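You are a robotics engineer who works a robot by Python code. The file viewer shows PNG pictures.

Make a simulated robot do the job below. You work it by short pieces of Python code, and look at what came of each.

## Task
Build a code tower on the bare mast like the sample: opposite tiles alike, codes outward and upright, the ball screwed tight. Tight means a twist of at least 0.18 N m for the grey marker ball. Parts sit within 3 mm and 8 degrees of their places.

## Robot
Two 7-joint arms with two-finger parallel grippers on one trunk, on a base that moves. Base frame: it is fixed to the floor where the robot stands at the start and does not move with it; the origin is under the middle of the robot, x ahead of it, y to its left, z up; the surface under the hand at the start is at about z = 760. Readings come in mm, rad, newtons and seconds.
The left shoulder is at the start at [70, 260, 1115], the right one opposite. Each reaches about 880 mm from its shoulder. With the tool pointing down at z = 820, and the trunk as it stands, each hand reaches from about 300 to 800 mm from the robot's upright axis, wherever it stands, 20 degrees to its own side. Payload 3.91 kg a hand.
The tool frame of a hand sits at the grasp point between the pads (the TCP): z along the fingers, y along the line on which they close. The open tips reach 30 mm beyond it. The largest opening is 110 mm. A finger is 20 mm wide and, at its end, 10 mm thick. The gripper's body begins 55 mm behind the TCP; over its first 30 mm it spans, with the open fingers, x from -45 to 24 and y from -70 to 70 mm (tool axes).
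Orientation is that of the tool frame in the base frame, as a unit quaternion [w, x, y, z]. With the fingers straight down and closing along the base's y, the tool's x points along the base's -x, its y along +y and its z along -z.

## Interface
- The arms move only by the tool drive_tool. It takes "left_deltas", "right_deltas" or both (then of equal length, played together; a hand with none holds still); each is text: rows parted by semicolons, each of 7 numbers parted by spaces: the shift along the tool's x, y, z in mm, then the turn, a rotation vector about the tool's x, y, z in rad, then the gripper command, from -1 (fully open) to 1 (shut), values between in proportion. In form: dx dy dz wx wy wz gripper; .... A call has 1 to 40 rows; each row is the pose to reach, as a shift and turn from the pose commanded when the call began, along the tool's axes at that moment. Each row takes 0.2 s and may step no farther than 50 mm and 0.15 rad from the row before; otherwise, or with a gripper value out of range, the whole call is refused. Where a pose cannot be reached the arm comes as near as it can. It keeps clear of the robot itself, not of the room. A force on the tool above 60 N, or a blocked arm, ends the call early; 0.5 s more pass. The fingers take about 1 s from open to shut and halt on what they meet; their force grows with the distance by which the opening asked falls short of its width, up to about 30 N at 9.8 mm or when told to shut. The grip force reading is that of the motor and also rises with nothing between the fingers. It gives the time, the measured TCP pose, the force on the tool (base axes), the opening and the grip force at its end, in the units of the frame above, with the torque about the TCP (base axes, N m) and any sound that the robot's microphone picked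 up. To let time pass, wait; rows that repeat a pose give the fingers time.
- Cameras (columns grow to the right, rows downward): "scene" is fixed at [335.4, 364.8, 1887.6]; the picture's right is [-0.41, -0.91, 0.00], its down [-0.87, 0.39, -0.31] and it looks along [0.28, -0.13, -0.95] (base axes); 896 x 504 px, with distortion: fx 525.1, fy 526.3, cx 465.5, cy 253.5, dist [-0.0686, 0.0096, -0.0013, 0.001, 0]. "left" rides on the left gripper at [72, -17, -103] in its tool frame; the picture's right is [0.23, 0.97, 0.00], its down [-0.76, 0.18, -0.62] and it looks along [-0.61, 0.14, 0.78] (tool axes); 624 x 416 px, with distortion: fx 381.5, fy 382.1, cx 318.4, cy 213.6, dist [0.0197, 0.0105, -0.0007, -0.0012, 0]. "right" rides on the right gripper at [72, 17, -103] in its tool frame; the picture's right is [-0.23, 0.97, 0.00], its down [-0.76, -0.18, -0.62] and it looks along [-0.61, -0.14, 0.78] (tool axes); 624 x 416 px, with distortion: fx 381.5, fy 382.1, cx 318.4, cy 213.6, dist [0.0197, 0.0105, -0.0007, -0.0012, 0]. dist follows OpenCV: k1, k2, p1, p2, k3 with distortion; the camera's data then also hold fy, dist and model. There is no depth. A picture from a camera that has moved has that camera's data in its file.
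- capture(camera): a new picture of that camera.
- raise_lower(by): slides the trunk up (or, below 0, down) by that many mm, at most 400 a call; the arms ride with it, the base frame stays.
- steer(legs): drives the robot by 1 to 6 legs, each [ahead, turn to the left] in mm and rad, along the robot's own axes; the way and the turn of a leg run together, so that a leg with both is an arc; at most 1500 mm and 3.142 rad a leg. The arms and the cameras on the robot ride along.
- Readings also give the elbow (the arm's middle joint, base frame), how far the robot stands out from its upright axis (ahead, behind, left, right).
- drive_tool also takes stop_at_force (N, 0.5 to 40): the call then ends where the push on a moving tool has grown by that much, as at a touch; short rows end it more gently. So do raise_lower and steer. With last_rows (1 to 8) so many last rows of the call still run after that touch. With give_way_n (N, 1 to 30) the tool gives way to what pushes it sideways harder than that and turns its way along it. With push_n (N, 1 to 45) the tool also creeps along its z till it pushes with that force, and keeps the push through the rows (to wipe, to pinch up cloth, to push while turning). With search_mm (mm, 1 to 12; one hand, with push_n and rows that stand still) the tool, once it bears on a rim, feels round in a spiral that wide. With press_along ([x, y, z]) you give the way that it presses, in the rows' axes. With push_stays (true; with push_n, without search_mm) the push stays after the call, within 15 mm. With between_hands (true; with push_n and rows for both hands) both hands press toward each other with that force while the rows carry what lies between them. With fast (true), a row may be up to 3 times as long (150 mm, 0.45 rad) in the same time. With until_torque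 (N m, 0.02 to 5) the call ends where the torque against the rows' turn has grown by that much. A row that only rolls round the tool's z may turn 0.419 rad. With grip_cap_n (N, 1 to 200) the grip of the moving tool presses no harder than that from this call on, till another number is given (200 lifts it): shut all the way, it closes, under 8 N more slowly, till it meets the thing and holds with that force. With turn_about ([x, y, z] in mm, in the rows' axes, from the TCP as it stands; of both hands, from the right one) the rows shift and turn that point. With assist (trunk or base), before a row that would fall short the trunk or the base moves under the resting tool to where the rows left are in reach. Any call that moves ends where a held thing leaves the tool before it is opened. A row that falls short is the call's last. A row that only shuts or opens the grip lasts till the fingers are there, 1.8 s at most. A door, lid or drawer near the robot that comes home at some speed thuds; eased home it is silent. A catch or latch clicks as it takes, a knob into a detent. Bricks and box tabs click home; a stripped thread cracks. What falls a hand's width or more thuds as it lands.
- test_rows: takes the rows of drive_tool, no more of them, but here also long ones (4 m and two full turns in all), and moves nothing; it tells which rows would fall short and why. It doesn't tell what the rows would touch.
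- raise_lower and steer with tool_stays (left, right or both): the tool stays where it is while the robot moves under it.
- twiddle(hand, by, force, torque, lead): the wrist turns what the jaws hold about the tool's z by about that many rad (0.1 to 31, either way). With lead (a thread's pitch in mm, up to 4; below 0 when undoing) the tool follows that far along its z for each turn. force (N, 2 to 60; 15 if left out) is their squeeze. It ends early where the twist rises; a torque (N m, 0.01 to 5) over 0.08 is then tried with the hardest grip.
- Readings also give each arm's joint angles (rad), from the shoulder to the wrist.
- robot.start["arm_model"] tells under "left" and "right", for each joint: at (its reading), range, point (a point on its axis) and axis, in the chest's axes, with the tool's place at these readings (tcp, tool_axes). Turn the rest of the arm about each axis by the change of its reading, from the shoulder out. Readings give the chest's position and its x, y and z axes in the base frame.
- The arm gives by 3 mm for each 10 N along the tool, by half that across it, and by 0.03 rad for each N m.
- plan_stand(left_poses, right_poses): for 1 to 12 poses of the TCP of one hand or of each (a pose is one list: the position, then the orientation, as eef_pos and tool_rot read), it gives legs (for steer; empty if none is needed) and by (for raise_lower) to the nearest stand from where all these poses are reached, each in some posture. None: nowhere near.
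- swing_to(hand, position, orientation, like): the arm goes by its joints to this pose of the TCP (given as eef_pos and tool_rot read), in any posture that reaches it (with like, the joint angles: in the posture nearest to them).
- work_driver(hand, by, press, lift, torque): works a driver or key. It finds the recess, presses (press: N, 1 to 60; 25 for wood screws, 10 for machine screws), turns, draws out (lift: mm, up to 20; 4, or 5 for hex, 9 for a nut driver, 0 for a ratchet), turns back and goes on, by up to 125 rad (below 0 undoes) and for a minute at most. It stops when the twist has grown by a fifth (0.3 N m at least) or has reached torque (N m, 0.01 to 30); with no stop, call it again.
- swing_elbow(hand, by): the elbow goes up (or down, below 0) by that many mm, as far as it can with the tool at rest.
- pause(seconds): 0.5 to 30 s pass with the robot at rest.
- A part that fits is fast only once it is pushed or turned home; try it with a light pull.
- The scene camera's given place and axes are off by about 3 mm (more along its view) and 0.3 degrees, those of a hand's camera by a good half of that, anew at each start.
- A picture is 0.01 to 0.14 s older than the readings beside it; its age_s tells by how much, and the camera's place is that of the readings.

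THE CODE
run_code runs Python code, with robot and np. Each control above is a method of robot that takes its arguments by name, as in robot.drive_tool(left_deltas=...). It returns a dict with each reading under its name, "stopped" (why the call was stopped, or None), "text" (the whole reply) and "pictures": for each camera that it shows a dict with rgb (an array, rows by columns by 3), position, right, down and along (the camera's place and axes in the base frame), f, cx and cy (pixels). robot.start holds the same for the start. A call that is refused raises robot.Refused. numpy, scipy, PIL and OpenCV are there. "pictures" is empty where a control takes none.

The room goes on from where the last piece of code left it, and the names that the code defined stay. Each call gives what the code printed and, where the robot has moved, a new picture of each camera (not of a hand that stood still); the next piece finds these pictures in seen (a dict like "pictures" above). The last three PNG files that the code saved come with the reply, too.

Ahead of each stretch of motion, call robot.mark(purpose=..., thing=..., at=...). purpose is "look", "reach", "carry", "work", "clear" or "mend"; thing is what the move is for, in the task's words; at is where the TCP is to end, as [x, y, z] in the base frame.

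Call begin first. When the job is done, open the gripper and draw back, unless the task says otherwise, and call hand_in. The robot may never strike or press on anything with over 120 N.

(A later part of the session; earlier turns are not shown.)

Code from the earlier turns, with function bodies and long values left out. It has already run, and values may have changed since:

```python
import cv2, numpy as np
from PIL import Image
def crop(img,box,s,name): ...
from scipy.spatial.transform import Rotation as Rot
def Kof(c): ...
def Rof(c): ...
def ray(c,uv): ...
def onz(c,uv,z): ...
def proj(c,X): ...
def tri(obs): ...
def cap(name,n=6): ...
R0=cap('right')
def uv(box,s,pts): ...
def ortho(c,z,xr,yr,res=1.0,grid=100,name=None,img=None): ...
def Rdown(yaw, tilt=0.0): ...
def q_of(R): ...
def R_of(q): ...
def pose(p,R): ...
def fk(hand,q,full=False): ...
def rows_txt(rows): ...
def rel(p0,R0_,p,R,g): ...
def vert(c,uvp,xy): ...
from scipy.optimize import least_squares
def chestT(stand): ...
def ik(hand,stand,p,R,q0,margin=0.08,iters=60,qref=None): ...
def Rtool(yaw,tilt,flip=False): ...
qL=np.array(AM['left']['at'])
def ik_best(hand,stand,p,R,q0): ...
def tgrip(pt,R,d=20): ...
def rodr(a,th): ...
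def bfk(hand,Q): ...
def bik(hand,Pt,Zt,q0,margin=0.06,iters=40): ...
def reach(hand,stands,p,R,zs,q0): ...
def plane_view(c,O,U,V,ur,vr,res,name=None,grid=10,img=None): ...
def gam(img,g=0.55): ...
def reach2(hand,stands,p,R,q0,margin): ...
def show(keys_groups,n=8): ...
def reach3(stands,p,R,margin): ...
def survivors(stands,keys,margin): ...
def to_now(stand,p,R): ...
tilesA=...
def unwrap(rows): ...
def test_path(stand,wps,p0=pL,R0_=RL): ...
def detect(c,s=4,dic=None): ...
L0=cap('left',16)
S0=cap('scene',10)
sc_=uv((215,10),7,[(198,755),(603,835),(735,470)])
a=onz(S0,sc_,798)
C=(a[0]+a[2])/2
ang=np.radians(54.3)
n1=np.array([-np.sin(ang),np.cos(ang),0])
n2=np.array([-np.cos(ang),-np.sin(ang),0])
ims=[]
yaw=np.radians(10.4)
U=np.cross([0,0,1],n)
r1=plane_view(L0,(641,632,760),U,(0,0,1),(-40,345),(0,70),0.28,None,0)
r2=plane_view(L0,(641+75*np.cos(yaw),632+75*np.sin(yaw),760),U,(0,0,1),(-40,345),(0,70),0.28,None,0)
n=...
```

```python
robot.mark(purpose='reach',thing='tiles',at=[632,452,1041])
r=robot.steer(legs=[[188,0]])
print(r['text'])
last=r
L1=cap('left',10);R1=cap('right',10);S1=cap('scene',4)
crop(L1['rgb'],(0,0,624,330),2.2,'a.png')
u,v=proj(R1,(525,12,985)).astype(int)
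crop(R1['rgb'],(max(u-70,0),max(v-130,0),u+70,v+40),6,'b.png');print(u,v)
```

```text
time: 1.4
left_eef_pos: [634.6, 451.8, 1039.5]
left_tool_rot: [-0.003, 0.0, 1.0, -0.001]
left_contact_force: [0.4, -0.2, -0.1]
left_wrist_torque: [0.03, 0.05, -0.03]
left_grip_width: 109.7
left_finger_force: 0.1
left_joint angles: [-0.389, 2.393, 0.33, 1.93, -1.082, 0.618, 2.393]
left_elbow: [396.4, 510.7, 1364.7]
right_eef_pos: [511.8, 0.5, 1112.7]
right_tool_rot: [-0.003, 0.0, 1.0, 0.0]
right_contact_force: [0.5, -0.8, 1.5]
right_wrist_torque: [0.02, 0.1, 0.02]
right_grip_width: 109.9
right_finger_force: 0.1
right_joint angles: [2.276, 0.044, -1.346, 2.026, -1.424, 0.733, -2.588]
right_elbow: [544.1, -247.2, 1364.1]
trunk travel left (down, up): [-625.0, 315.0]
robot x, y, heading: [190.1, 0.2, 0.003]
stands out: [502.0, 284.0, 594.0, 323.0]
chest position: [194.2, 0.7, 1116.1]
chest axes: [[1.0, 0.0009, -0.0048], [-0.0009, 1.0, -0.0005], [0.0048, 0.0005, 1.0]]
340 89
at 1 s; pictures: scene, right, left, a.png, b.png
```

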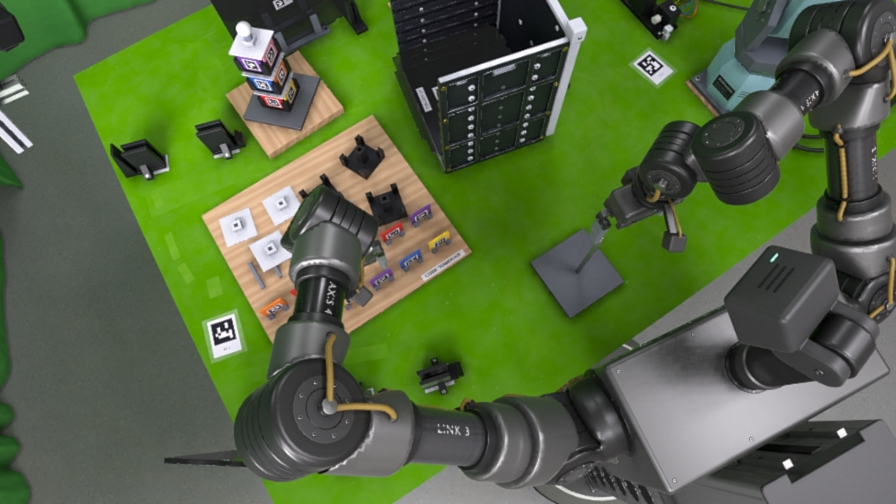

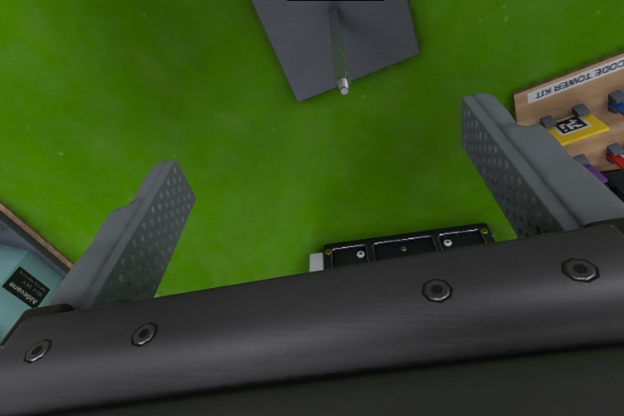

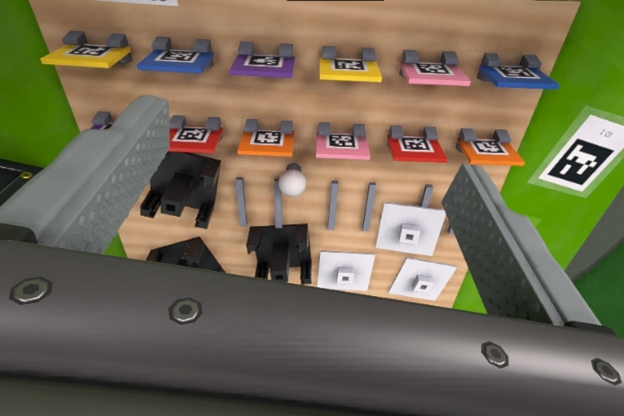

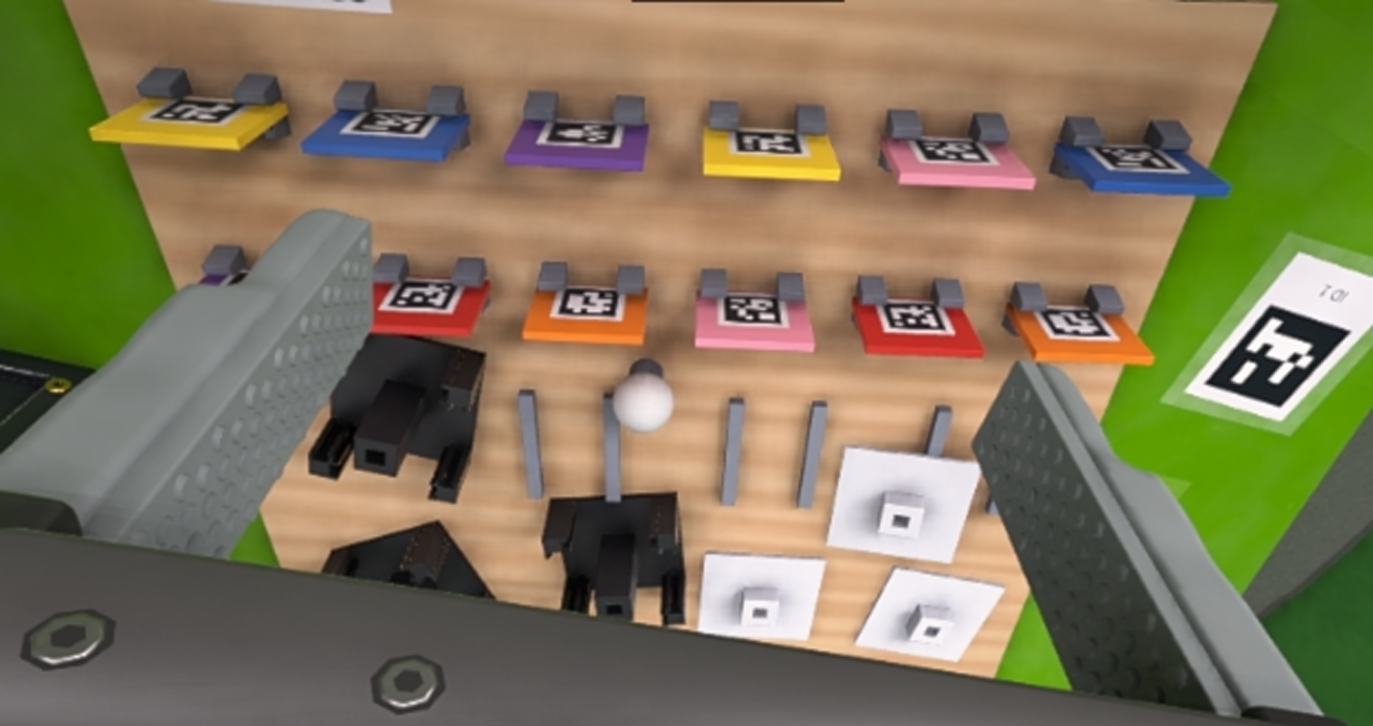

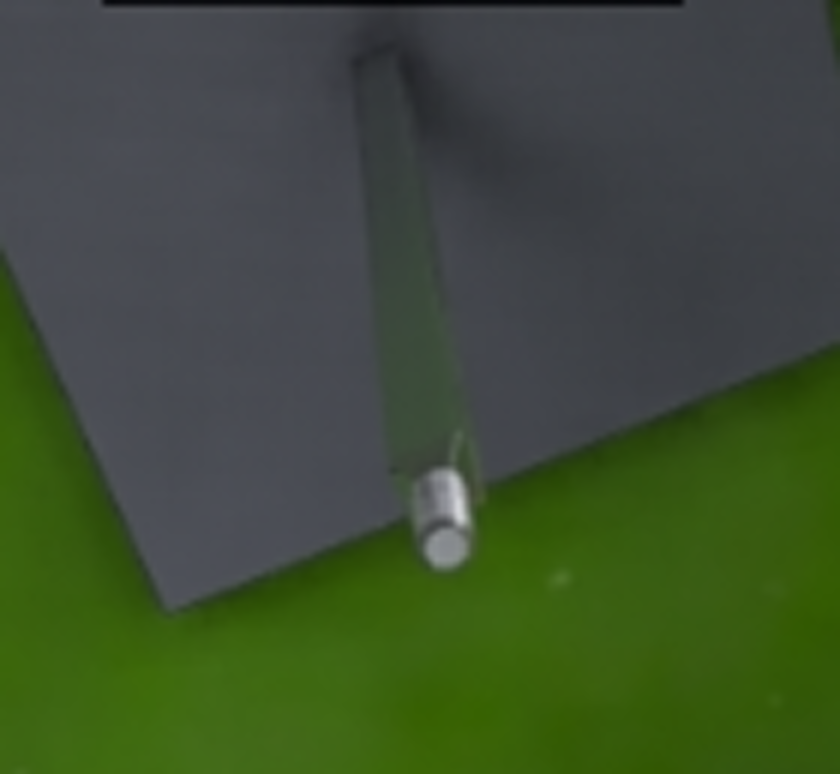

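```python
L1=cap('left',30)
print(L1['position'],L1['along'],R1['position'],R1['along'])
crop(gam(L1['rgb'],0.45),(130,145,230,235),10,'a.png')
crop(gam(L1['rgb'],0.45),(235,155,325,290),7,'b.png')
crop(L1['rgb'],(310,175,470,305),7,'c.png')
```

```text
[ 564.8  434.4 1144. ] [ 0.6   0.14 -0.79] [ 438.7   18.6 1215.7] [ 0.6  -0.14 -0.78]
at 1 s; pictures: a.png, b.png, c.png
```

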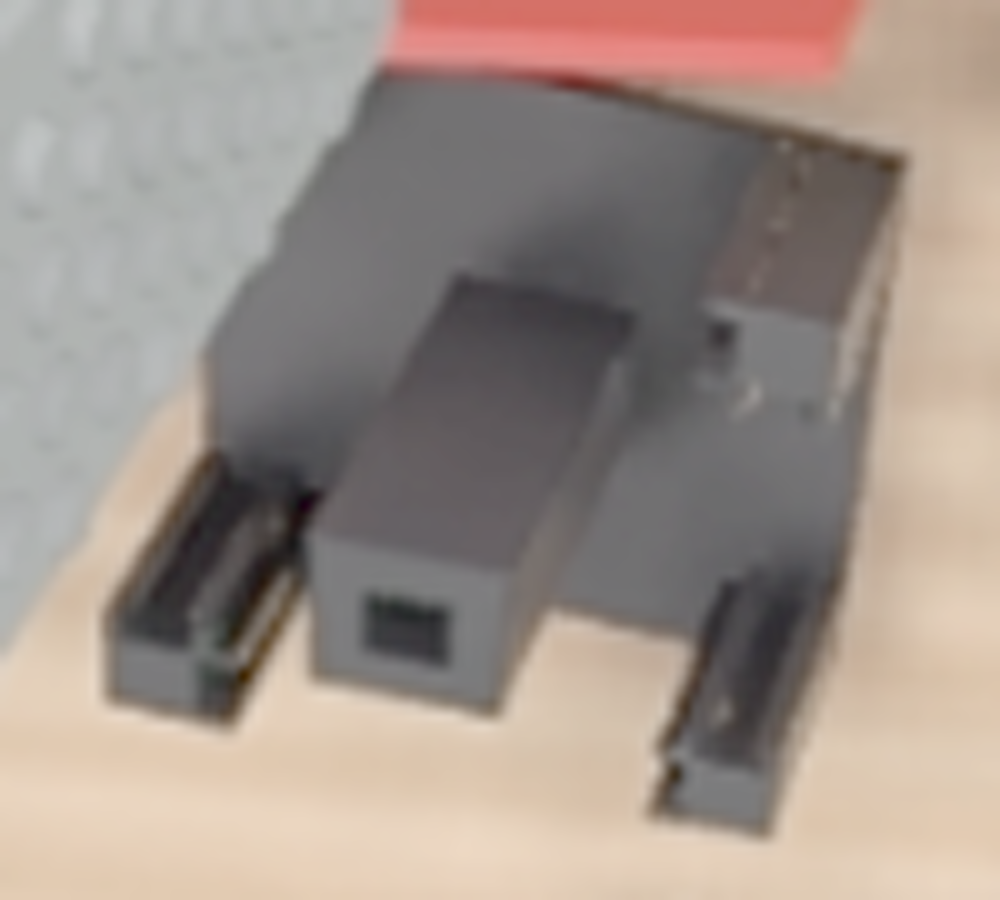

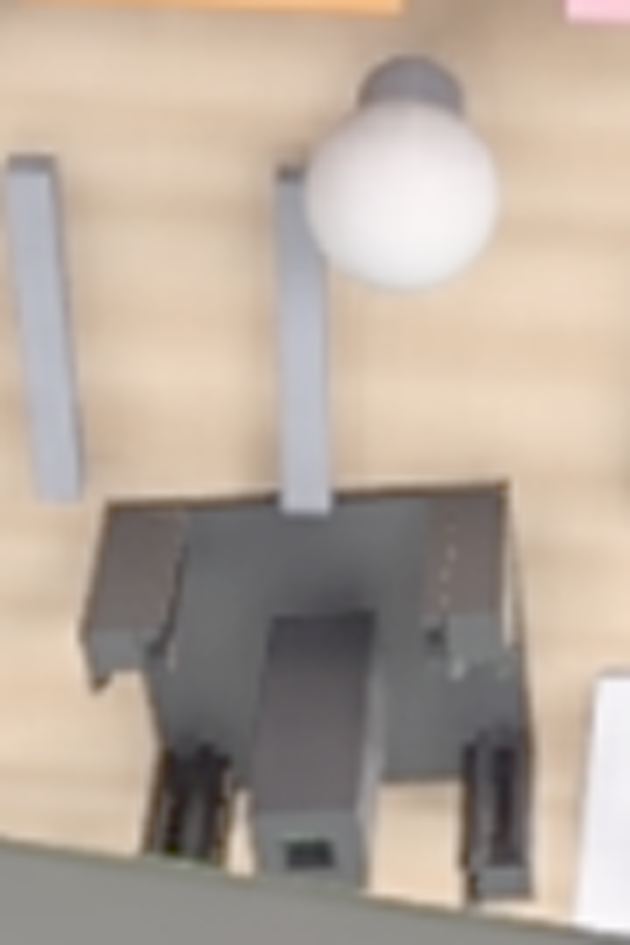

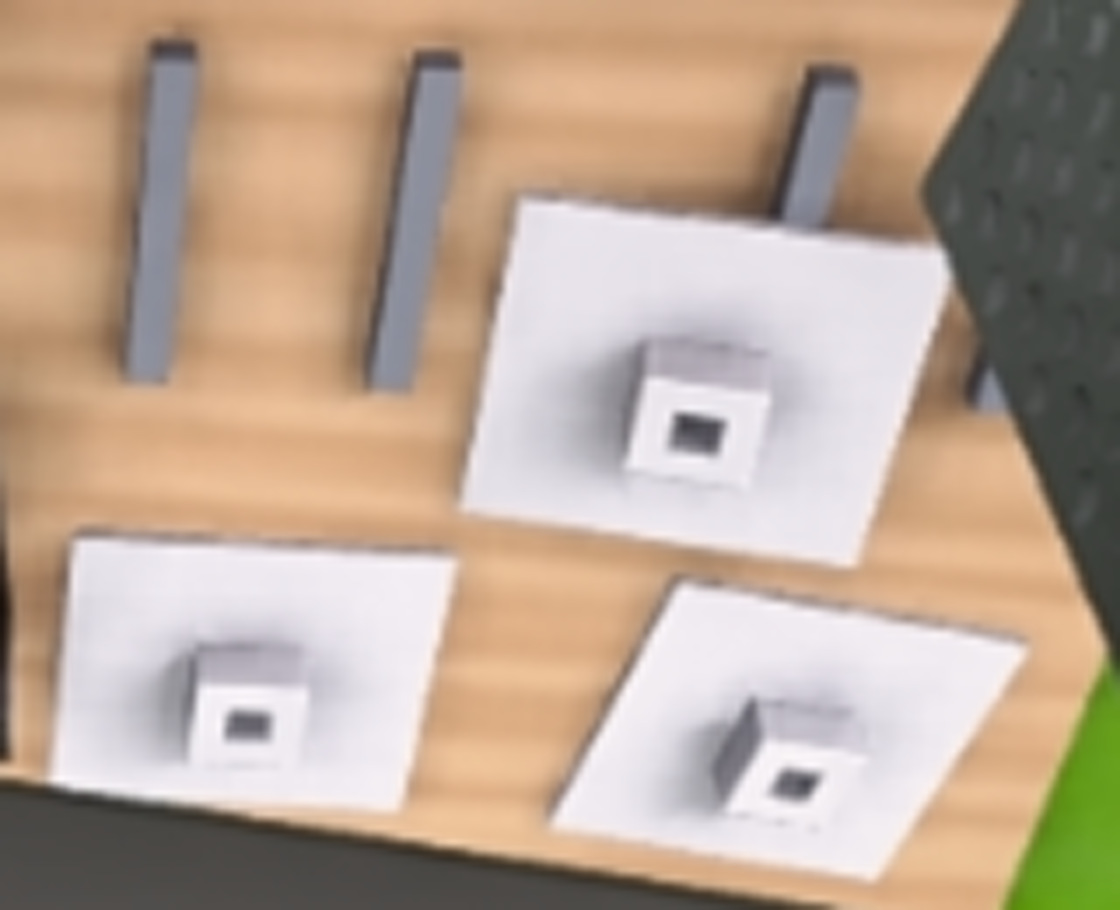

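```python
a=lambda p:uv((130,145),10,[p])[0]; s=lambda p:uv((295,125),9,[p])[0]
for nm,pl_,ps in [('F1 hole',(405,630),(803,662)),('F1 near-left bottom',(905,158),(745,918)),('far-left post top outer',(770,835),(637,612)),('far-right post top outer',(108,695),(905,523))]:
    print(nm,tri([(L1,a(pl_)),(S0,s(ps))]))
print('sleeve top',onz(L1,[a(p) for p in [(308,540),(508,572),(497,712),(312,678)]],820))
print('hole',onz(L1,[a(p) for p in [(365,592),(452,606),(448,668),(363,655)]],820))
b=lambda p:uv((235,155),7,[p])[0]
print('F2 corners',tri([(L1,b((507,482))),(S0,s((237,858)))]),tri([(L1,b((105,502))),(S0,s((458,685)))]))
print('ball',tri([(L1,b((403,195))),(S0,uv((190,100),4,[(609,559)])[0])]))
c=lambda p:uv((310,175),7,[p])[0]; s4=lambda p:uv((190,100),4,[p])[0]
for nm,p1,p2 in [('L3 hole',(697,433),(320,594)),('L2 hole',(247,725),(363,412)),('L1 hole',(795,785),(182,500)),('L2c',(78,538),(455,437)),('L2c',(457,557),(342,502)),('L1c',(680,583),(270,540)),('L1c',(1028,645),(152,588)),('L3c',(520,198),(414,622)),('L3c',(461,510),(357,522)),('L3c',(857,567),(236,581))]:
    print(nm,tri([(L1,c(p1)),(S0,s4(p2))]))
m=lambda p:uv((270,0),6,[p])[0]
print('mast base',onz(R1,m((378,60)),766),'top',vert(R1,m((446,547)),(525.2,13.5)),tri([(R1,m((446,547))),(S0,uv((515,210),7,[(608,198)])[0])]))
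```

```text
F1 hole (array([843.3 , 336.64, 816.62]), [array([-0.4, -0.4]), array([-0.2, -0.1])])
F1 near-left bottom (array([813.15, 374.68, 752.58]), [array([-0.3, -0.4]), array([-0.2, -0.1])])
far-left post top outer (array([885.75, 370.62, 791.96]), [array([-1.2, -0.8]), array([-0.7, -0.1])])
far-right post top outer (array([877.32, 298.19, 797.31]), [array([-0.1, -0.1]), array([-0.1, -0. ])])
sleeve top [[831.01 328.34 820.  ]
 [830.53 348.51 820.  ]
 [850.03 347.56 820.  ]
 [849.72 328.38 820.  ]]
hole [[836.62 333.99 820.  ]
 [836.44 342.84 820.  ]
 [845.05 342.44 820.  ]
 [845.29 333.68 820.  ]]
F2 corners (array([879.11, 490.91, 759.32]), [array([-2. , -0.2]), array([-1. ,  0.5])]) (array([902.75, 420.19, 756.71]), [array([-0.5, -0.2]), array([-0.3,  0. ])])
ball (array([804.25, 459.37, 783.13]), [array([-1.3, -0.4]), array([-0.7,  0.2])])
L3 hole (array([845.79, 613.91, 792.06]), [array([-1.8,  0.9]), array([-0.5,  1. ])])
L2 hole (array([948.18, 560.69, 779.89]), [array([-1.7,  0.2]), array([-0.8,  0.7])])
L1 hole (array([936.33, 672.05, 784.51]), [array([-1.6,  0.7]), array([-0.5,  0.9])])
L2c (array([918.91, 518.77, 765.34]), [array([-1.9, -0. ]), array([-1. ,  0.6])])
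L2c (array([904.81, 591.26, 769.07]), [array([-2.1,  0.6]), array([-0.8,  1. ])])
L1c (array([897.92, 634.91, 773.12]), [array([-1.5,  0.6]), array([-0.5,  0.8])])
L1c (array([894.92, 704.73, 778.09]), [array([-1.8,  1.1]), array([-0.4,  1.2])])
L3c (array([817.89, 574.47, 771.04]), [array([-1.7,  0.8]), array([-0.5,  0.9])])
L3c (array([885.83, 585.17, 776.75]), [array([-1.9,  0.5]), array([-0.7,  0.9])])
L3c (array([873.72, 656.57, 788.62]), [array([-2.2,  1.2]), array([-0.6,  1.3])])
mast base [522.16  13.87 766.  ] top [525.22  13.93 987.78] (array([ 521.56,   13.6 , 1001.52]), [array([-0.5,  2.9]), array([-0. ,  0.9])])
at 1 s; pictures: none, as the robot has not moved
```

```python
for i in range(3):
    r=robot.capture(camera='left'); c=r['pictures']['left']; print(r['text'] if i==0 else '', c['position'],np.round(c['along'],4),c['age_s'])
print(r.keys())
np.set_printoptions(precision=3)
print(last['pictures'].keys())
for k in ('left','right'):
    if k in seen: print(k,seen[k]['position'],seen[k]['along'])
print(L0['position'],L0['along'],L0['right'],L1['along'],L1['right'])
```

```text
taken [ 564.8  434.4 1144. ] [ 0.6   0.14 -0.79] 0.032
 [ 564.8  434.4 1144. ] [ 0.6   0.14 -0.79] 0.032
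 [ 564.8  434.4 1144. ] [ 0.6   0.14 -0.79] 0.032
dict_keys(['stopped', 'text', 'taken', 'pictures'])
dict_keys([])
left [ 564.8  434.4 1144. ] [ 0.602  0.143 -0.786]
right [ 438.7   18.6 1215.7] [ 0.603 -0.142 -0.785]
[ 369.1  434.  1146.5] [ 0.607  0.139 -0.782] [-0.225  0.974 -0.001] [ 0.602  0.143 -0.786] [-0.228  0.974  0.002]
at 1 s; pictures: none, as the robot has not moved
```

```python
robot.mark(purpose='reach',thing='tiles',at=[634,452,1040])
r=robot.steer(legs=[[0,-0.785]],tool_stays='left')
print(r['text']); last=r
L2=cap('left',12);S2=cap('scene',4)
print(L2['position'],L2['along'],L2['right'])
```

```text
time: 7.3
left_eef_pos: [633.6, 449.6, 1042.4]
left_tool_rot: [0.0, 0.005, 1.0, -0.003]
left_contact_force: [-0.5, 0.1, 0.4]
left_wrist_torque: [-0.02, 0.0, -0.01]
left_grip_width: 109.7
left_finger_force: 0.0
left_joint angles: [0.894, 2.456, -0.883, 2.115, -1.461, 0.543, 2.075]
left_elbow: [391.7, 495.0, 1304.2]
right_eef_pos: [443.7, -189.3, 1114.5]
right_tool_rot: [-0.002, 0.317, 0.948, 0.0]
right_contact_force: [-0.1, 0.4, 0.1]
right_wrist_torque: [-0.01, 0.0, 0.01]
right_grip_width: 109.9
right_finger_force: 0.2
right_joint angles: [2.276, 0.045, -1.346, 2.023, -1.426, 0.738, -2.594]
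right_elbow: [326.2, -410.7, 1364.4]
trunk travel left (down, up): [-624.0, 316.0]
robot x, y, heading: [186.4, -0.5, -0.644]
stands out: [437.0, 284.0, 690.0, 324.0]
chest position: [188.9, 0.5, 1113.9]
chest axes: [[0.7999, -0.6001, 0.0], [0.6001, 0.7999, -0.0004], [0.0002, 0.0003, 1.0]]
cut short: leg 1
[ 561.8  433.6 1145.3] [ 0.609  0.13  -0.782] [-0.217  0.976 -0.007]
at 7 s; pictures: scene, right
```

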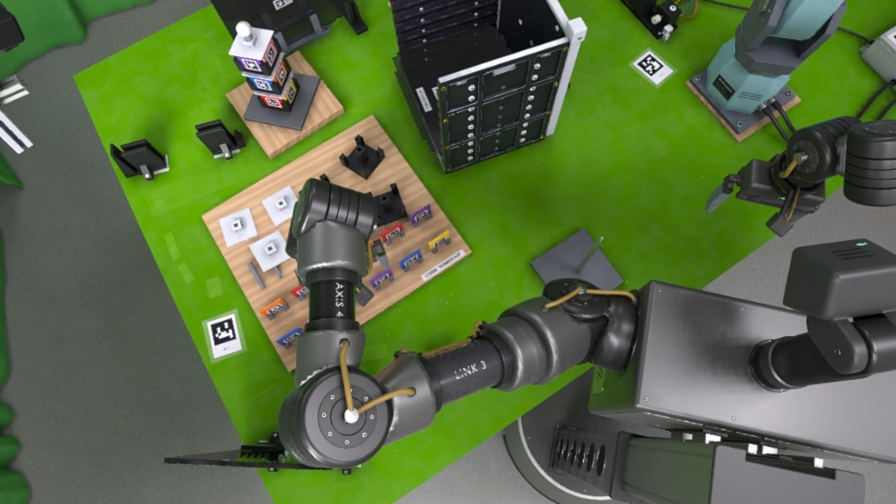

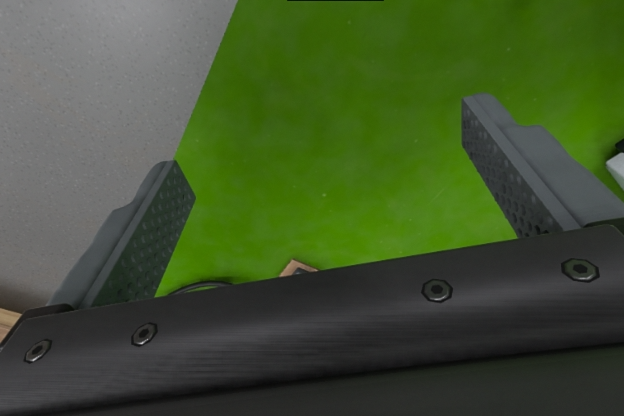

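```python
def cur(r=None):
    r=r or last
    return np.array(r['left_eef_pos'],float),R_of(r['left_tool_rot'])
def test_now(wps,base=None):
    p0,R0_=base or cur()
    return robot.test_rows(left_deltas=rows_txt(unwrap([rel(p0,R0_,p,R,0) for p,R in wps])))['text']
for tn,fp,fy,ya,yb in [('blueL',(975,342),32,-80,-238),('orL',(915,463),17,-260,-163),('yelM',(975,342),32,-80,-58),('purM',(975,342),32,-80,-148),('pinkM',(975,342),32,-260,-148),('yelR',(840,335),-2,-80,-182),('purR',(915,463),17,-80,-253),('pinkN',(840,335),-2,-260,-182)]:
    t=tilesA[tn]; n=np.radians(190+yb-ya); f=np.array(fp)+31*np.array([np.cos(n),np.sin(n)])
    w=[((*t,930),Rdown(max(ya,-150)))]+[((*t,z),Rdown(ya)) for z in (930,830,900)]+[((*(np.array(t)+f)/2,900),Rdown((ya+yb)/2))]+[((*f,z),Rdown(yb)) for z in (900,832,900)]
    print('  ',tn,test_now(w)[:150])
```

```text
blueL every row is in reach
   orL every row is in reach
   yelM every row is in reach
   purM every row is in reach
   pinkM every row is in reach
   yelR every row is in reach
   purR every row is in reach
   pinkN every row is in reach
at 7 s; pictures: scene
```

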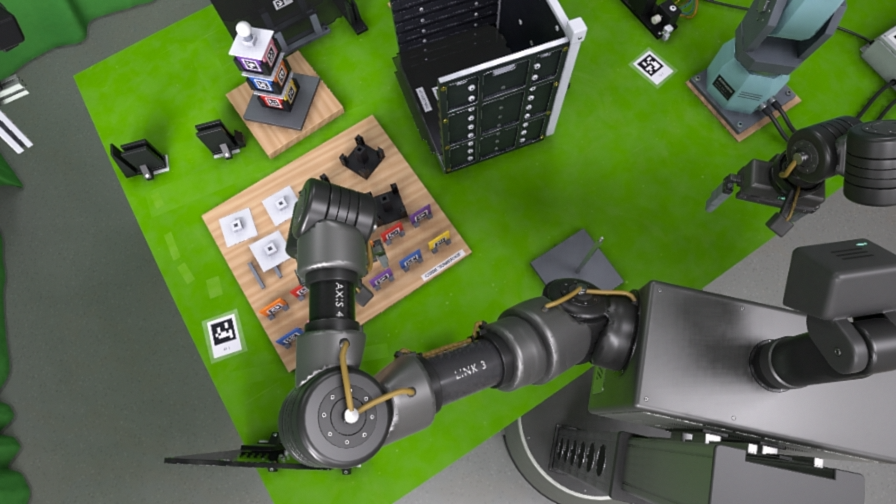

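```python
from scipy.spatial.transform import Slerp
CAMP=np.array([72,-17,-103.]); 
CAMR=np.array([[0.2253,0.9743,0],[-0.762,0.177,-0.623],[-0.6071,0.1394,0.7823]]); u_,s_,v_=np.linalg.svd(CAMR);CAMR=u_@v_
for cc,rr in ((L0,robot.start),(L2,last),(R0,robot.start)):
    h='left' if cc is not R0 else 'right'
    Rt=R_of(rr[h+'_tool_rot']); print((Rof(cc)@Rt).round(4).tolist(), Rt.T@(cc['position']-np.array(rr[h+'_eef_pos'])))
def gw(w): return float(np.clip(1-2*w/110,-1,1))
def plan(p0,R0_,w0,wps,v=40,om=0.14,blend=25,ease=True):
    # wps: (p,R,width); corners rounded, eased in and out
    Ps=[np.array(p0,float)]+[np.array(w[0],float) for w in wps]; Rs=[R0_]+[w[1] for w in wps]; Ws=[w0]+[w[2] for w in wps]
    sl=Slerp(np.arange(len(Rs)),Rot.from_matrix(Rs))
    n=len(wps); L=[max(np.linalg.norm(Ps[i+1]-Ps[i]),1e-6) for i in range(n)]
    ts=np.linspace(0,n,n*200+1)
    Pp=np.array([np.interp(ts,np.arange(n+1),[p[k] for p in Ps]) for k in range(3)]).T
    for i in range(1,n):
        b=blend[i-1] if hasattr(blend,'__len__') else blend
        if b<=0: continue
        a0=min(b/L[i-1],0.5);a1=min(b/L[i],0.5)
        A=Ps[i]+(Ps[i-1]-Ps[i])*a0;B=Ps[i]+(Ps[i+1]-Ps[i])*a1
        m=(ts>=i-a0)&(ts<=i+a1);t=np.where(ts[m]<i,0.5*(ts[m]-i+a0)/a0,0.5+0.5*(ts[m]-i)/a1)[:,None]
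        Pp[m]=(1-t)**2*A+2*t*(1-t)*Ps[i]+t*t*B
    Rr=sl(ts)
    vv=np.array([ (v[min(int(t),n-1)] if hasattr(v,'__len__') else v) for t in (ts[1:]+ts[:-1])/2])
    ds=np.maximum(np.linalg.norm(np.diff(Pp,axis=0),axis=1)/vv,(Rr[:-1].inv()*Rr[1:]).magnitude()/om)+1e-7
    S_=np.r_[0,np.cumsum(ds)];tot=S_[-1]
    if ease:
        N=int(np.ceil(tot+1.8)); k=np.arange(1,N+1); sp=np.minimum(1,np.minimum(k*0.45,(N+1-k)*0.33))
        while sp.sum()<tot: N+=1;k=np.arange(1,N+1); sp=np.minimum(1,np.minimum(k*0.45,(N+1-k)*0.33))
    else:
        N=max(1,int(np.ceil(tot)));sp=np.ones(N)
    tt=np.clip(np.interp(np.cumsum(sp)/sp.sum()*tot,S_,ts),0,n)
    out=[]
    for t in tt:
        p=np.array([np.interp(t,ts,Pp[:,k]) for k in range(3)])
        out.append((p,sl(t).as_matrix(),Ws[min(int(np.ceil(t-1e-6)),n)]))
    return out
class St: pass
C_=St(); C_.p,C_.R=cur(); C_.w=110
LOG=[]
def short(r):
    p,R=cur(r)
    return 't %.1f p %s dR %s F %s T %s w %.1f gf %.1f q %s stop %s'%(r['time'],p.round(1),np.degrees(Rot.from_matrix(R@C_.R.T).as_rotvec()).round(2),r['left_contact_force'],r['left_wrist_torque'],r['left_grip_width'],r['left_finger_force'],r['left_joint angles'],r['stopped'])
KNOWN=('time','left_','right_','trunk travel','robot x','stands out','chest ')
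def extra(r): return [l for l in r['text'].split('\n') if not l.startswith(KNOWN)]
def run(poses,**kw):
    global last
    rows=unwrap([rel(C_.p,C_.R,p,R,gw(w)) for p,R,w in poses])
    r=robot.drive_tool(left_deltas=rows_txt(rows),**kw); last=r
    C_.p,C_.R,C_.w=poses[-1]; C_.p=np.array(C_.p,float)
    LOG.append((C_.p.copy(),C_.R.copy(),r))
    print(short(r),'| cmd',C_.p.round(1),extra(r))
    return r
def go(wps,v=40,om=0.14,blend=25,ease=True,test=True,**kw):
    poses=plan(C_.p,C_.R,C_.w,wps,v,om,blend,ease)
    assert len(poses)<=40,len(poses)
    if test:
        t=robot.test_rows(left_deltas=rows_txt(unwrap([rel(C_.p,C_.R,p,R,gw(w)) for p,R,w in poses])))['text']
        assert 'every row is in reach' in t,t
    return run(poses,**kw)
tt_=uv((0,0),2.2,[(705,174),(838,177),(897,181),(1033,185),(507,161),(645,166),(304,149),(443,155),(92,134),(240,144),(1094,187),(1228,191)])
print(onz(L1,tt_,816))
```

```text
[[0.2234, 0.9747, 0.0013], [-0.7623, 0.1755, -0.6229], [-0.6074, 0.1382, 0.7823]] [  73.235  -17.654 -105.3  ]
[[0.2263, 0.974, 0.001], [-0.7611, 0.1775, -0.6239], [-0.6079, 0.1405, 0.7815]] [  71.633  -17.334 -102.8  ]
[[-0.2297, 0.9733, 0.0001], [-0.763, -0.18, -0.6209], [-0.6043, -0.1427, 0.7839]] [  71.857   17.844 -103.644]
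[[673.307 462.178 816.   ]
 [662.681 512.885 816.   ]
 [658.971 535.838 816.   ]
 [648.597 588.221 816.   ]
 [685.996 387.079 816.   ]
 [675.633 438.933 816.   ]
 [699.499 312.272 816.   ]
 [689.413 363.213 816.   ]
 [712.629 237.233 816.   ]
 [703.286 289.262 816.   ]
 [644.073 611.782 816.   ]
 [634.169 663.386 816.   ]]
at 7 s; pictures: none, as the robot has not moved
```

```python
robot.mark(purpose='reach',thing='yellow tile',at=[668,487.5,831])
r=go([((668,487.5,885),Rdown(-79.6),40)])
L3=cap('left',16);L3['r']=r;L3['cmd']=(C_.p.copy(),C_.R.copy())
crop(L3['rgb'],(0,0,624,330),2.2,'a.png')
```

```text
t 10.2 p [667.3 488.3 883.1] dR [-0.09  0.07  0.06] F [-0.4, -0.6, -0.4] T [0.05, -0.03, 0.0] w 39.5 gf 0.1 q [0.876, 2.264, -1.403, 1.995, -1.04, 0.229, 0.656] stop None | cmd [668.  487.5 885. ] ["left joints allow a turn about the tool's z of: [3.665, -2.269]"]
at 10 s; pictures: scene, left, a.png
```

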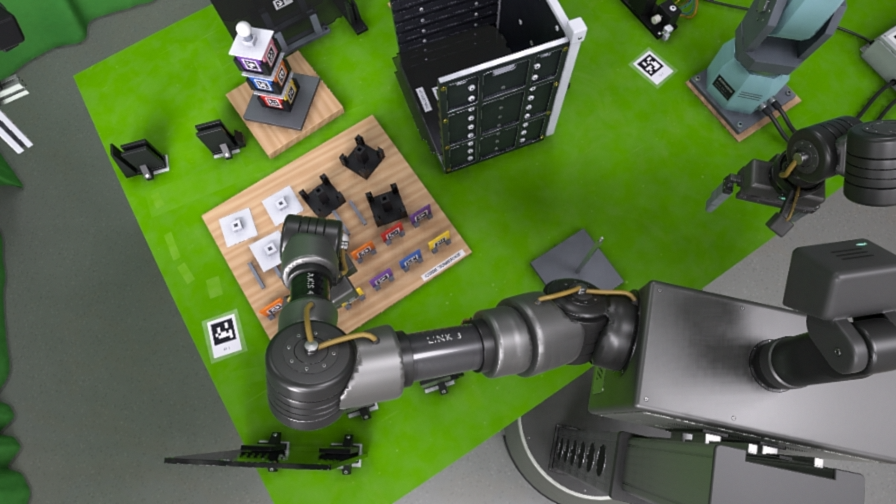

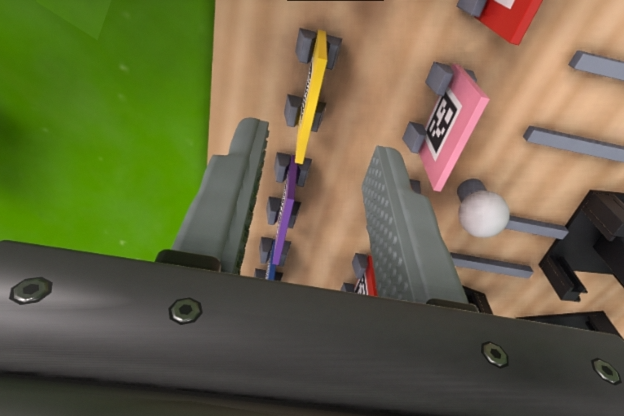

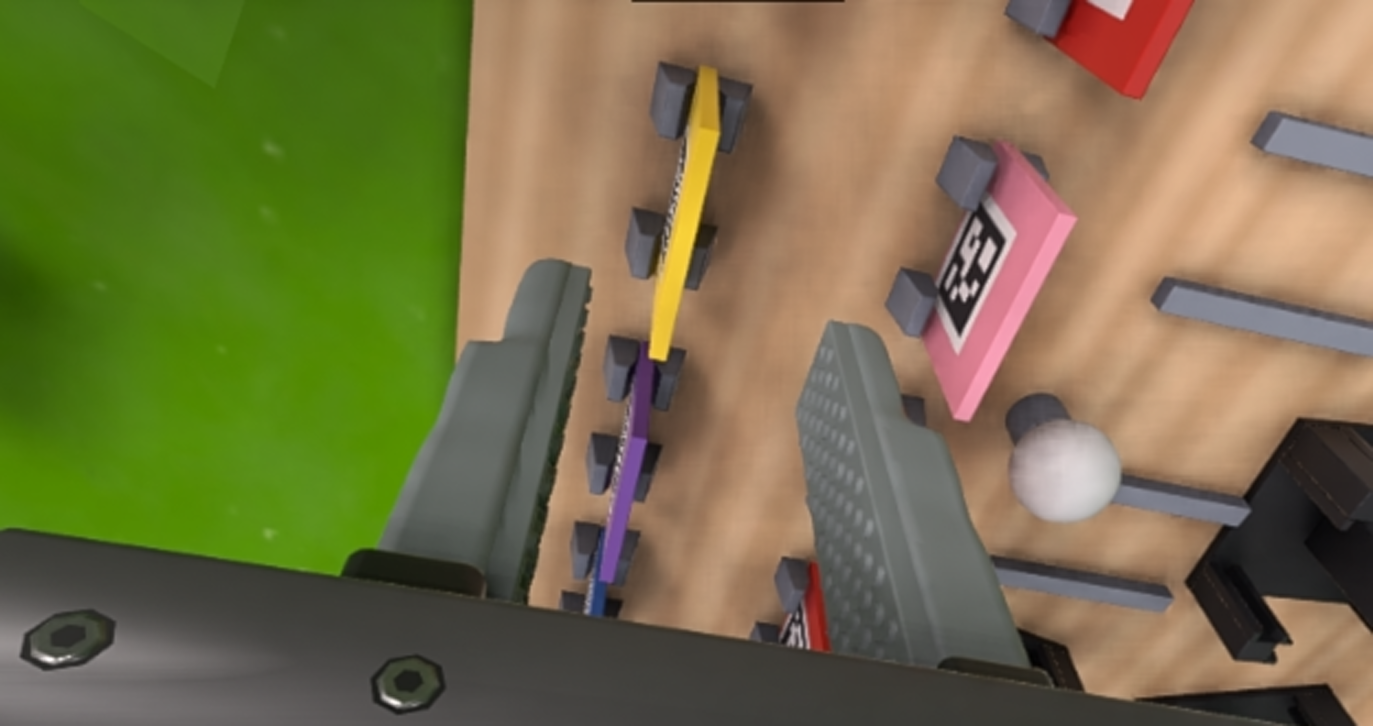

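```python
L3=dict(cap('left',30),r=L3['r'],cmd=L3['cmd'])
crop(gam(L3['rgb'],0.45),(524,180,624,340),7,'a.png')
crop(L3['rgb'],(270,20,350,175),7,'b.png')
p3=lambda p:uv((0,0),2.2,[p])[0]
print('yel top +y',tri([(L1,p3((838,177))),(L3,p3((709,129)))]))
print('yel top -y',tri([(L1,p3((705,174))),(L3,p3((659,358)))]))
print('pink +y',tri([(L1,p3((814,347))),(L3,p3((1068,216)))]))
print('pink -y',tri([(L1,p3((696,343))),(L3,p3((962,419)))]))
print('ball',tri([(L1,b((403,195))),(L3,p3((1065,470)))]))
print('bar',tri([(L1,c((173,58))),(L3,p3((1163,295)))]))
print('F2 corner',tri([(L1,b((105,502))),(L3,p3((1186,580)))]),tri([(L1,b((507,482))),(L3,p3((1299,419)))]))
```

```text
yel top +y (array([660.774, 511.761, 821.125]), [array([ 0.3, -0.4]), array([0.7, 0.7])])
yel top -y (array([670.53 , 461.711, 822.692]), [array([ 0.3, -0.6]), array([0.8, 0.7])])
pink +y (array([733.854, 525.504, 821.94 ]), [array([-0. ,  0.3]), array([-0.7, -0.3])])
pink -y (array([743.557, 474.736, 821.673]), [array([-0. ,  0.1]), array([-0.2, -0.1])])
ball (array([795.135, 459.934, 798.202]), [array([0. , 0.6]), array([-0.9, -0.4])])
Traceback (most recent call last):
  File "code31", line 11, in <module>
    print('bar',tri([(L1,c((173,58))),(L3,p3((1163,295)))]))
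                         ~^^^^^^^^^^
TypeError: 'dict' object is not callable
at 10 s; pictures: a.png, b.png
```

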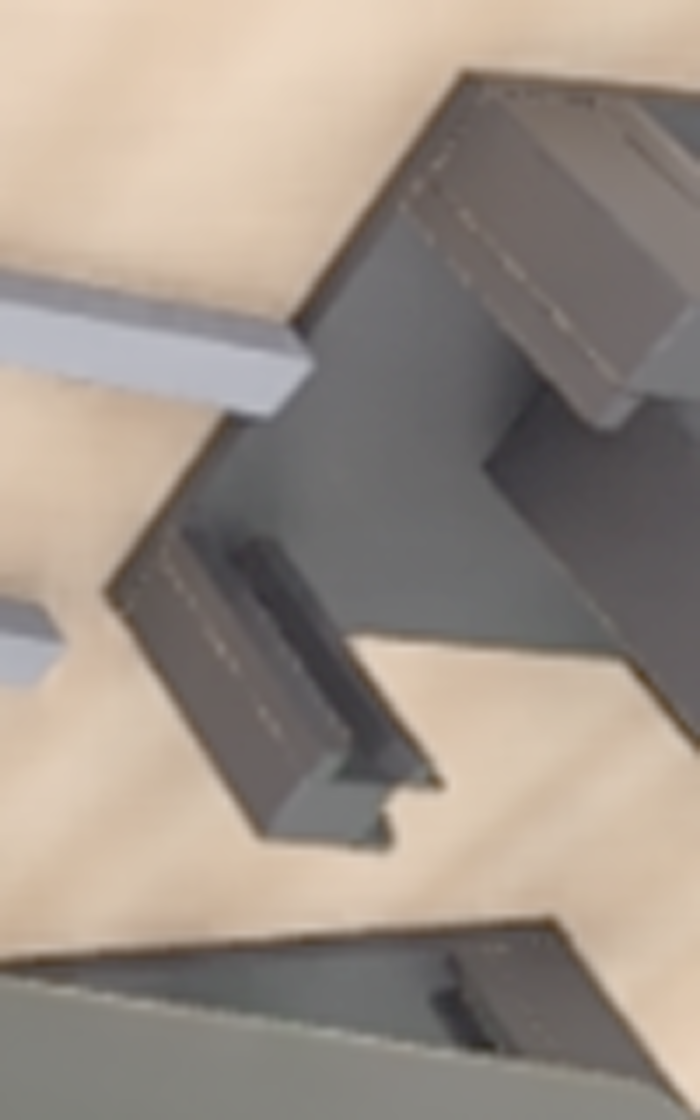

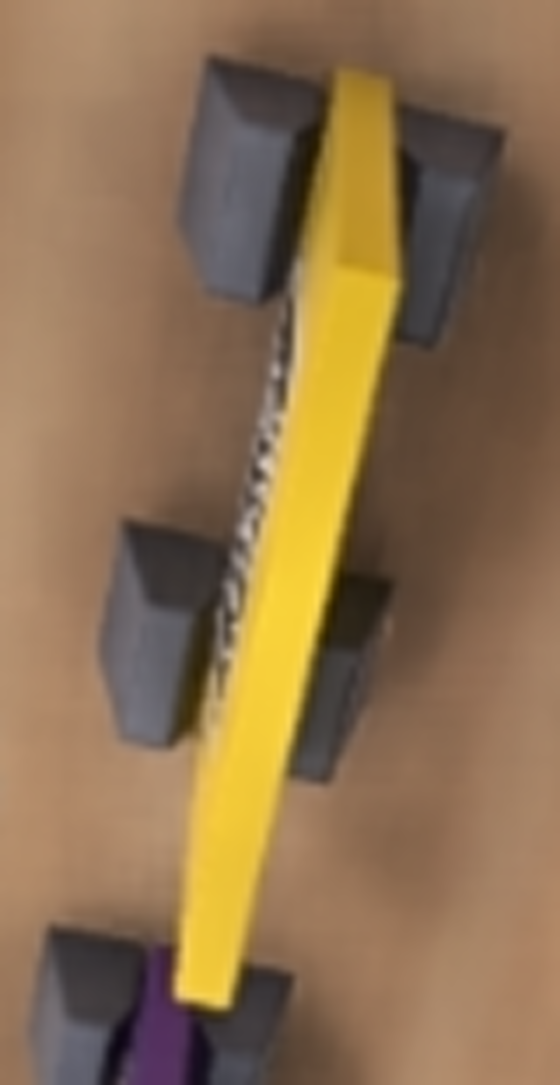

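```python
from scipy.ndimage import map_coordinates, gaussian_filter
SG=np.array([[x,y,z] for x in(-1,1) for y in(-1,1) for z in(-1,1)],float)
ED=[(i,j) for i in range(8) for j in range(i+1,8) if np.abs(SG[i]-SG[j]).sum()==2]
def Rz(d): 
    c,s=np.cos(np.radians(d)),np.sin(np.radians(d)); return np.array([[c,-s,0],[s,c,0],[0,0,1.]])
def Ryaw(yaw,rx=0,ry=0): return Rz(yaw)@Rot.from_rotvec(np.radians([rx,ry,0])).as_matrix()
def box(lo,hi,R,t,use=True):
    lo=np.array(lo,float);hi=np.array(hi,float)
    return (t+R@((lo+hi)/2),R,np.abs(hi-lo)/2,use)
def corners(B): return np.array([b[0]+(SG*b[2])@b[1].T for b in B])
def fproj(c,X):
    Xc=(X-c['position'])@c['R'].T; x=Xc[:,0]/Xc[:,2];y=Xc[:,1]/Xc[:,2];k1,k2,p1,p2,k3=c['dist'];r2=x*x+y*y;f=1+k1*r2+k2*r2*r2
    return np.c_[c['f']*(x*f+2*p1*x*y+p2*(r2+2*x*x))+c['cx'],c['fy']*(y*f+p1*(r2+2*y*y)+2*p2*x*y)+c['cy']],Xc[:,2]
def setpose(c,pos,R):
    d=dict(c);d['position']=np.array(pos,float);d['R']=R;d['right'],d['down'],d['along']=R;return d
def raycast(o,D,B):
    # nearest hit: t, face id
    tb=np.full(len(D),np.inf);fid=np.full(len(D),-1)
    for i,(c,R,h,_) in enumerate(B):
        ol=(o-c)@R;dl=D@R;dl=np.where(np.abs(dl)<1e-12,1e-12,dl)
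        t1=(-h-ol)/dl;t2=(h-ol)/dl;tn=np.minimum(t1,t2);tf=np.maximum(t1,t2).min(1);ax=tn.argmax(1);t=tn.max(1)
        m=(t<tf)&(t>0)&(t<tb);tb[m]=t[m];fid[m]=i*3+ax[m]
    return tb,fid
def gmask(c,w=None):
    m=np.ones(c['rgb'].shape[:2],np.uint8)
    if m.shape[1]==624:
        cv2.fillPoly(m,[np.array([[0,234],[150,254],[400,292],[624,329],[624,416],[0,416]])],0);m[:5]=0
    for poly in c.get('block',[]): cv2.fillPoly(m,[np.array(poly,int)],0)
    m[:3]=0;m[-3:]=0;m[:,:3]=0;m[:,-3:]=0
    return m
def samples(c,B,step=3.0):
    Cn=corners(B);idx=[];m=gmask(c)
    pc,zc=fproj(c,Cn.reshape(-1,3));pc=pc.reshape(-1,8,2);zc=zc.reshape(-1,8)
    for b in range(len(B)):
        if not B[b][3] or zc[b].min()<20 or np.abs(pc[b]-300).max()>1500: continue
        for i,j in ED:
            L=np.linalg.norm(pc[b,i]-pc[b,j]);n=int((L-2.5)/step)+1
            if L<4: continue
            for t in 0.5+(np.arange(n)-(n-1)/2)*step/L: idx.append((b,i,j,t))
    if not idx: return None
    a=np.array(idx);bi,ii,jj,t=a[:,0].astype(int),a[:,1].astype(int),a[:,2].astype(int),a[:,3:]
    X=Cn[bi,ii]*(1-t)+Cn[bi,jj]*t;p,z=fproj(c,X);E_=Cn[bi,jj]-Cn[bi,ii];E_/=np.linalg.norm(E_,axis=1)[:,None]
    tg=fproj(c,X+0.1*E_)[0]-p;tg/=np.linalg.norm(tg,axis=1)[:,None];nr=np.c_[-tg[:,1],tg[:,0]]
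    H,W=m.shape;ok=(p[:,0]>0)&(p[:,0]<W-1)&(p[:,1]>0)&(p[:,1]<H-1)
    ok[ok]=m[p[ok,1].round().astype(int),p[ok,0].round().astype(int)]>0
    o=c['position'];D=X-o;dist=np.linalg.norm(D,axis=1);D/=dist[:,None]
    sd=np.cross(D,E_);sd/=np.linalg.norm(sd,axis=1)[:,None]+1e-9
    k=np.where(ok)[0]
    res=[]
    for s in (-1,1):
        d=X[k]+s*0.05*sd[k]-o;d/=np.linalg.norm(d,axis=1)[:,None];res.append(raycast(o,d,B))
    (t1,f1),(t2,f2)=res
    vis=(np.minimum(t1,t2)>dist[k]-0.7)&((np.abs(t1-dist[k])<0.7)|(np.abs(t2-dist[k])<0.7))
    same=(f1>=0)&(f2>=0)&(f1%3==f2%3)&(np.abs(np.where(np.isfinite(t1),t1,1e5)-np.where(np.isfinite(t2),t2,2e5))<0.7)
    k=k[vis&~same]
    return dict(b=bi[k],i=ii[k],j=jj[k],t=t[k],p=p[k],n=nr[k],tg=tg[k])
def prep(c):
    if 'g' not in c: c['g']=gaussian_filter((c['rgb']/255.)**c.get('gam',0.8)*255,(0.5,0.5,0))
    return c['g']
def measure(c,S,rng,thr=2.5):
    g=prep(c);ss=np.arange(-rng-1,rng+1.01,0.25);N=len(S['p'])
    pr=0
    for a in (-1,0,1):
        q=S['p'][:,None]+ss[None,:,None]*S['n'][:,None]+a*S['tg'][:,None]
        pr=pr+np.stack([map_coordinates(g[...,k],[q[...,1],q[...,0]],order=1,mode='nearest') for k in range(3)],-1)/3
    d=(pr[:,4:]-pr[:,:-4]); d=np.sqrt((d@[.3,.55,.15])**2+0.25*(d**2).mean(-1));s2=ss[2:-2]
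    d=gaussian_filter(d,(0,1.0))
    pk=np.zeros_like(d,bool);pk[:,1:-1]=(d[:,1:-1]>=d[:,:-2])&(d[:,1:-1]>d[:,2:])
    sc=np.where(pk,np.sqrt(d)*np.exp(-0.5*(s2/(0.7*rng))**2),0);k=sc.argmax(1);k=np.clip(k,1,d.shape[1]-2);r=np.arange(N)
    y0,y1,y2=d[r,k-1],d[r,k],d[r,k+1];off=s2[k]+0.25*np.clip(0.5*(y0-y2)/(y0-2*y1+y2-1e-9),-1,1)
    ok=(sc.max(1)>0)&(y1>thr)
    out={kk:v[ok] for kk,v in S.items()};out['m']=out['p']+off[ok,None]*out['n'];out['w']=np.minimum(y1[ok]/15,1)**0.7
    return out
def fit(P,free,views,prior={},rngs=(4,2.5,1.5,1.2),step=3.0,verbose=True):
    # views: list of functions P->(cam,boxes); prior: name->(value,sigma)
    P=dict(P)
    for rng in rngs:
        Ms=[]
        for v in views:
            c,B=v(P);S=samples(c,B,step);Ms.append(None if S is None or not len(S['p']) else measure(c,S,rng))
        def f(x,split=False):
            Q=dict(P);Q.update(zip(free,x));out=[]
            for v,M in zip(views,Ms):
                if M is None: out.append(np.zeros(0));continue
                c,B=v(Q);Cn=corners(B);X=Cn[M['b'],M['i']]*(1-M['t'])+Cn[M['b'],M['j']]*M['t']
                r=((fproj(c,X)[0]-M['m'])*M['n']).sum(1)
                if split: out.append(r);continue
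                s=max(0.3,rng/4);out.append(M['w']*np.sign(r)*s*np.sqrt(np.log1p((r/s)**2))/0.8)
            if split: return out
            return np.concatenate(out+[[(Q[k]-a)/s for k,(a,s) in prior.items() if k in free]]+[1e-2*(x-x0)])
        x0=np.array([P[k] for k in free],float)
        r=least_squares(lambda d:f(x0+d),np.zeros(len(x0)),method='lm',max_nfev=8*len(x0),diff_step=None)
        P.update(zip(free,x0+r.x))
    sp=f(x0+r.x,True)
    try: sd=dict(zip(free,np.sqrt(np.diag(np.linalg.inv(r.jac.T@r.jac)))))
    except Exception: sd={}
    if verbose: print('fit n/median px',[(len(s),round(float(np.median(np.abs(s))),2)) if len(s) else 0 for s in sp])
    P['_sd']=sd
    return P
def overlay(c,B,bx,s,name=None,g=0.5,step=1.0):
    x0,y0,x1,y1=bx
    im=cv2.resize(gam(c['rgb'],g)[y0:y1,x0:x1],None,fx=s,fy=s,interpolation=cv2.INTER_CUBIC).copy()
    S=samples(c,B,step)
    if S is not None:
        for p in S['p']:
            q=(p-np.array([x0,y0])+0.5)*s-0.5; cv2.circle(im,(int(round(q[0])),int(round(q[1]))),1 if s>5 else 0,(0,255,0),-1)
    if name: Image.fromarray(im).save(name)
    return im
def campar(c,P,k):
    R=Rof(c)@Rot.from_rotvec(np.radians([P.get(k+a,0) for a in('rx','ry','rz')])).as_matrix().T
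    prep(c)
    return setpose(c,np.array(c['position'])+[P.get(k+a,0) for a in 'xyz'],R)
def tile_box(P,k):
    # origin: middle of the top edge; local x = normal, y = width
    R=Ryaw(P[k+'yaw'],P.get(k+'rx',0),P.get(k+'ry',0));t=np.array([P[k+'x'],P[k+'y'],P.get(k+'z',P['z0']+P['TH'])])
    return [box((-P['TT']/2,-P['TW']/2,-P['TH']),(P['TT']/2,P['TW']/2,0),R,t)]
def holder_boxes(P,k):
    R=Rz(10.4);t=np.array([P[k+'x'],P[k+'y'],P['z0']])
    return [box((sx*2.2,sy*12,-1),(sx*14,sy*26,13),R,t,False) for sx in(-1,1) for sy in(-1,1)]
R4=[Rz(90*i) for i in range(4)]
def frame_boxes(P,k,R=None,t=None):
    if R is None: R=Ryaw(P[k+'yaw'],P.get(k+'rx',0),P.get(k+'ry',0));t=np.array([P[k+'x'],P[k+'y'],P.get(k+'z',P['z0'])])
    A,Bq,tb,Hp=P['A'],P['B'],P['tb'],P['Hp']
    o=[box((-A,-A,0),(A,A,tb),R,t),box((-P['S'],-P['S'],tb),(P['S'],P['S'],P['Hs']),R,t)]
    for Q in R4:
        RQ=R@Q;o.append(box((Bq,Bq,tb),(A,A,Hp),RQ,t))
        for s in(-1,1):
            o.append(box((P['vo'],s*P['Lo'],tb),(A,s*Bq,P['Hl']),RQ,t));o.append(box((P['vi2'],s*P['Li'],tb),(P['vi'],s*Bq,P['Hl']),RQ,t))
    return o
def finger_boxes(p,R,w):
    o=[]
    for s in(-1,1):
        o.append(box((-12,s*(w/2-1.5),5),(12,s*(w/2+12),32),R,p,False));o.append(box((-15,s*(w/2-1.5),-25),(15,s*(w/2+20),12),R,p,False));o.append(box((-18,s*(w/2-1.5),-60),(18,s*(w/2+24),-25),R,p,False))
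    return o
def tool_of(c):
    R=c['R'].T@CAMR; return c['position']-R@CAMP,R
P=dict(z0=772.,TH=50.,TW=52.,TT=4.,A=36.,B=26.5,tb=3.,Hp=38.,Hl=38.,S=10.,Hs=54.,vo=34.,vi=29.,vi2=27.5,Lo=22.5,Li=22.5)
TN=['blueL','pinkN','yelM','purM','blueR','yelR'];TF=['orL','redL','pinkM','orM','redR','purR']
e1=Rz(10.4)[:,0];e2=Rz(10.4)[:,1]
for row,o in((TN,np.array([665.6,486.7,0])),(TF,np.array([738.7,500.1,0]))):
    for i,k in enumerate(row):
        q=o+(2-i)*75*e2;P[k+'x'],P[k+'y'],P[k+'yaw']=q[0],q[1],10.4
P.update(F1x=838.,F1y=339.,F1yaw=-2.,F2x=916.,F2y=466.,F2yaw=17.,F3x=980.,F3y=343.,F3yaw=32.)
def mkview(c,k,w,tiles,frames):
    def v(P):
        cc=campar(c,P,k);B=[]
        for t in tiles: B+=tile_box(P,t)+holder_boxes(P,t)
        for f in frames: B+=frame_boxes(P,f)
        if w is not None: B+=finger_boxes(*tool_of(cc),w)
        return cc,B
    return v
V1=mkview(L1,'c1',110,TN+TF,['F1','F2','F3']);V3=mkview(L3,'c3',40,TN+TF,['F1','F2','F3'])
overlay(*V1(P),(0,0,624,330),2.2,'a.png',0.7);overlay(*V3(P),(200,0,624,340),3,'b.png',0.7);
```

```text
at 10 s; pictures: a.png, b.png
```

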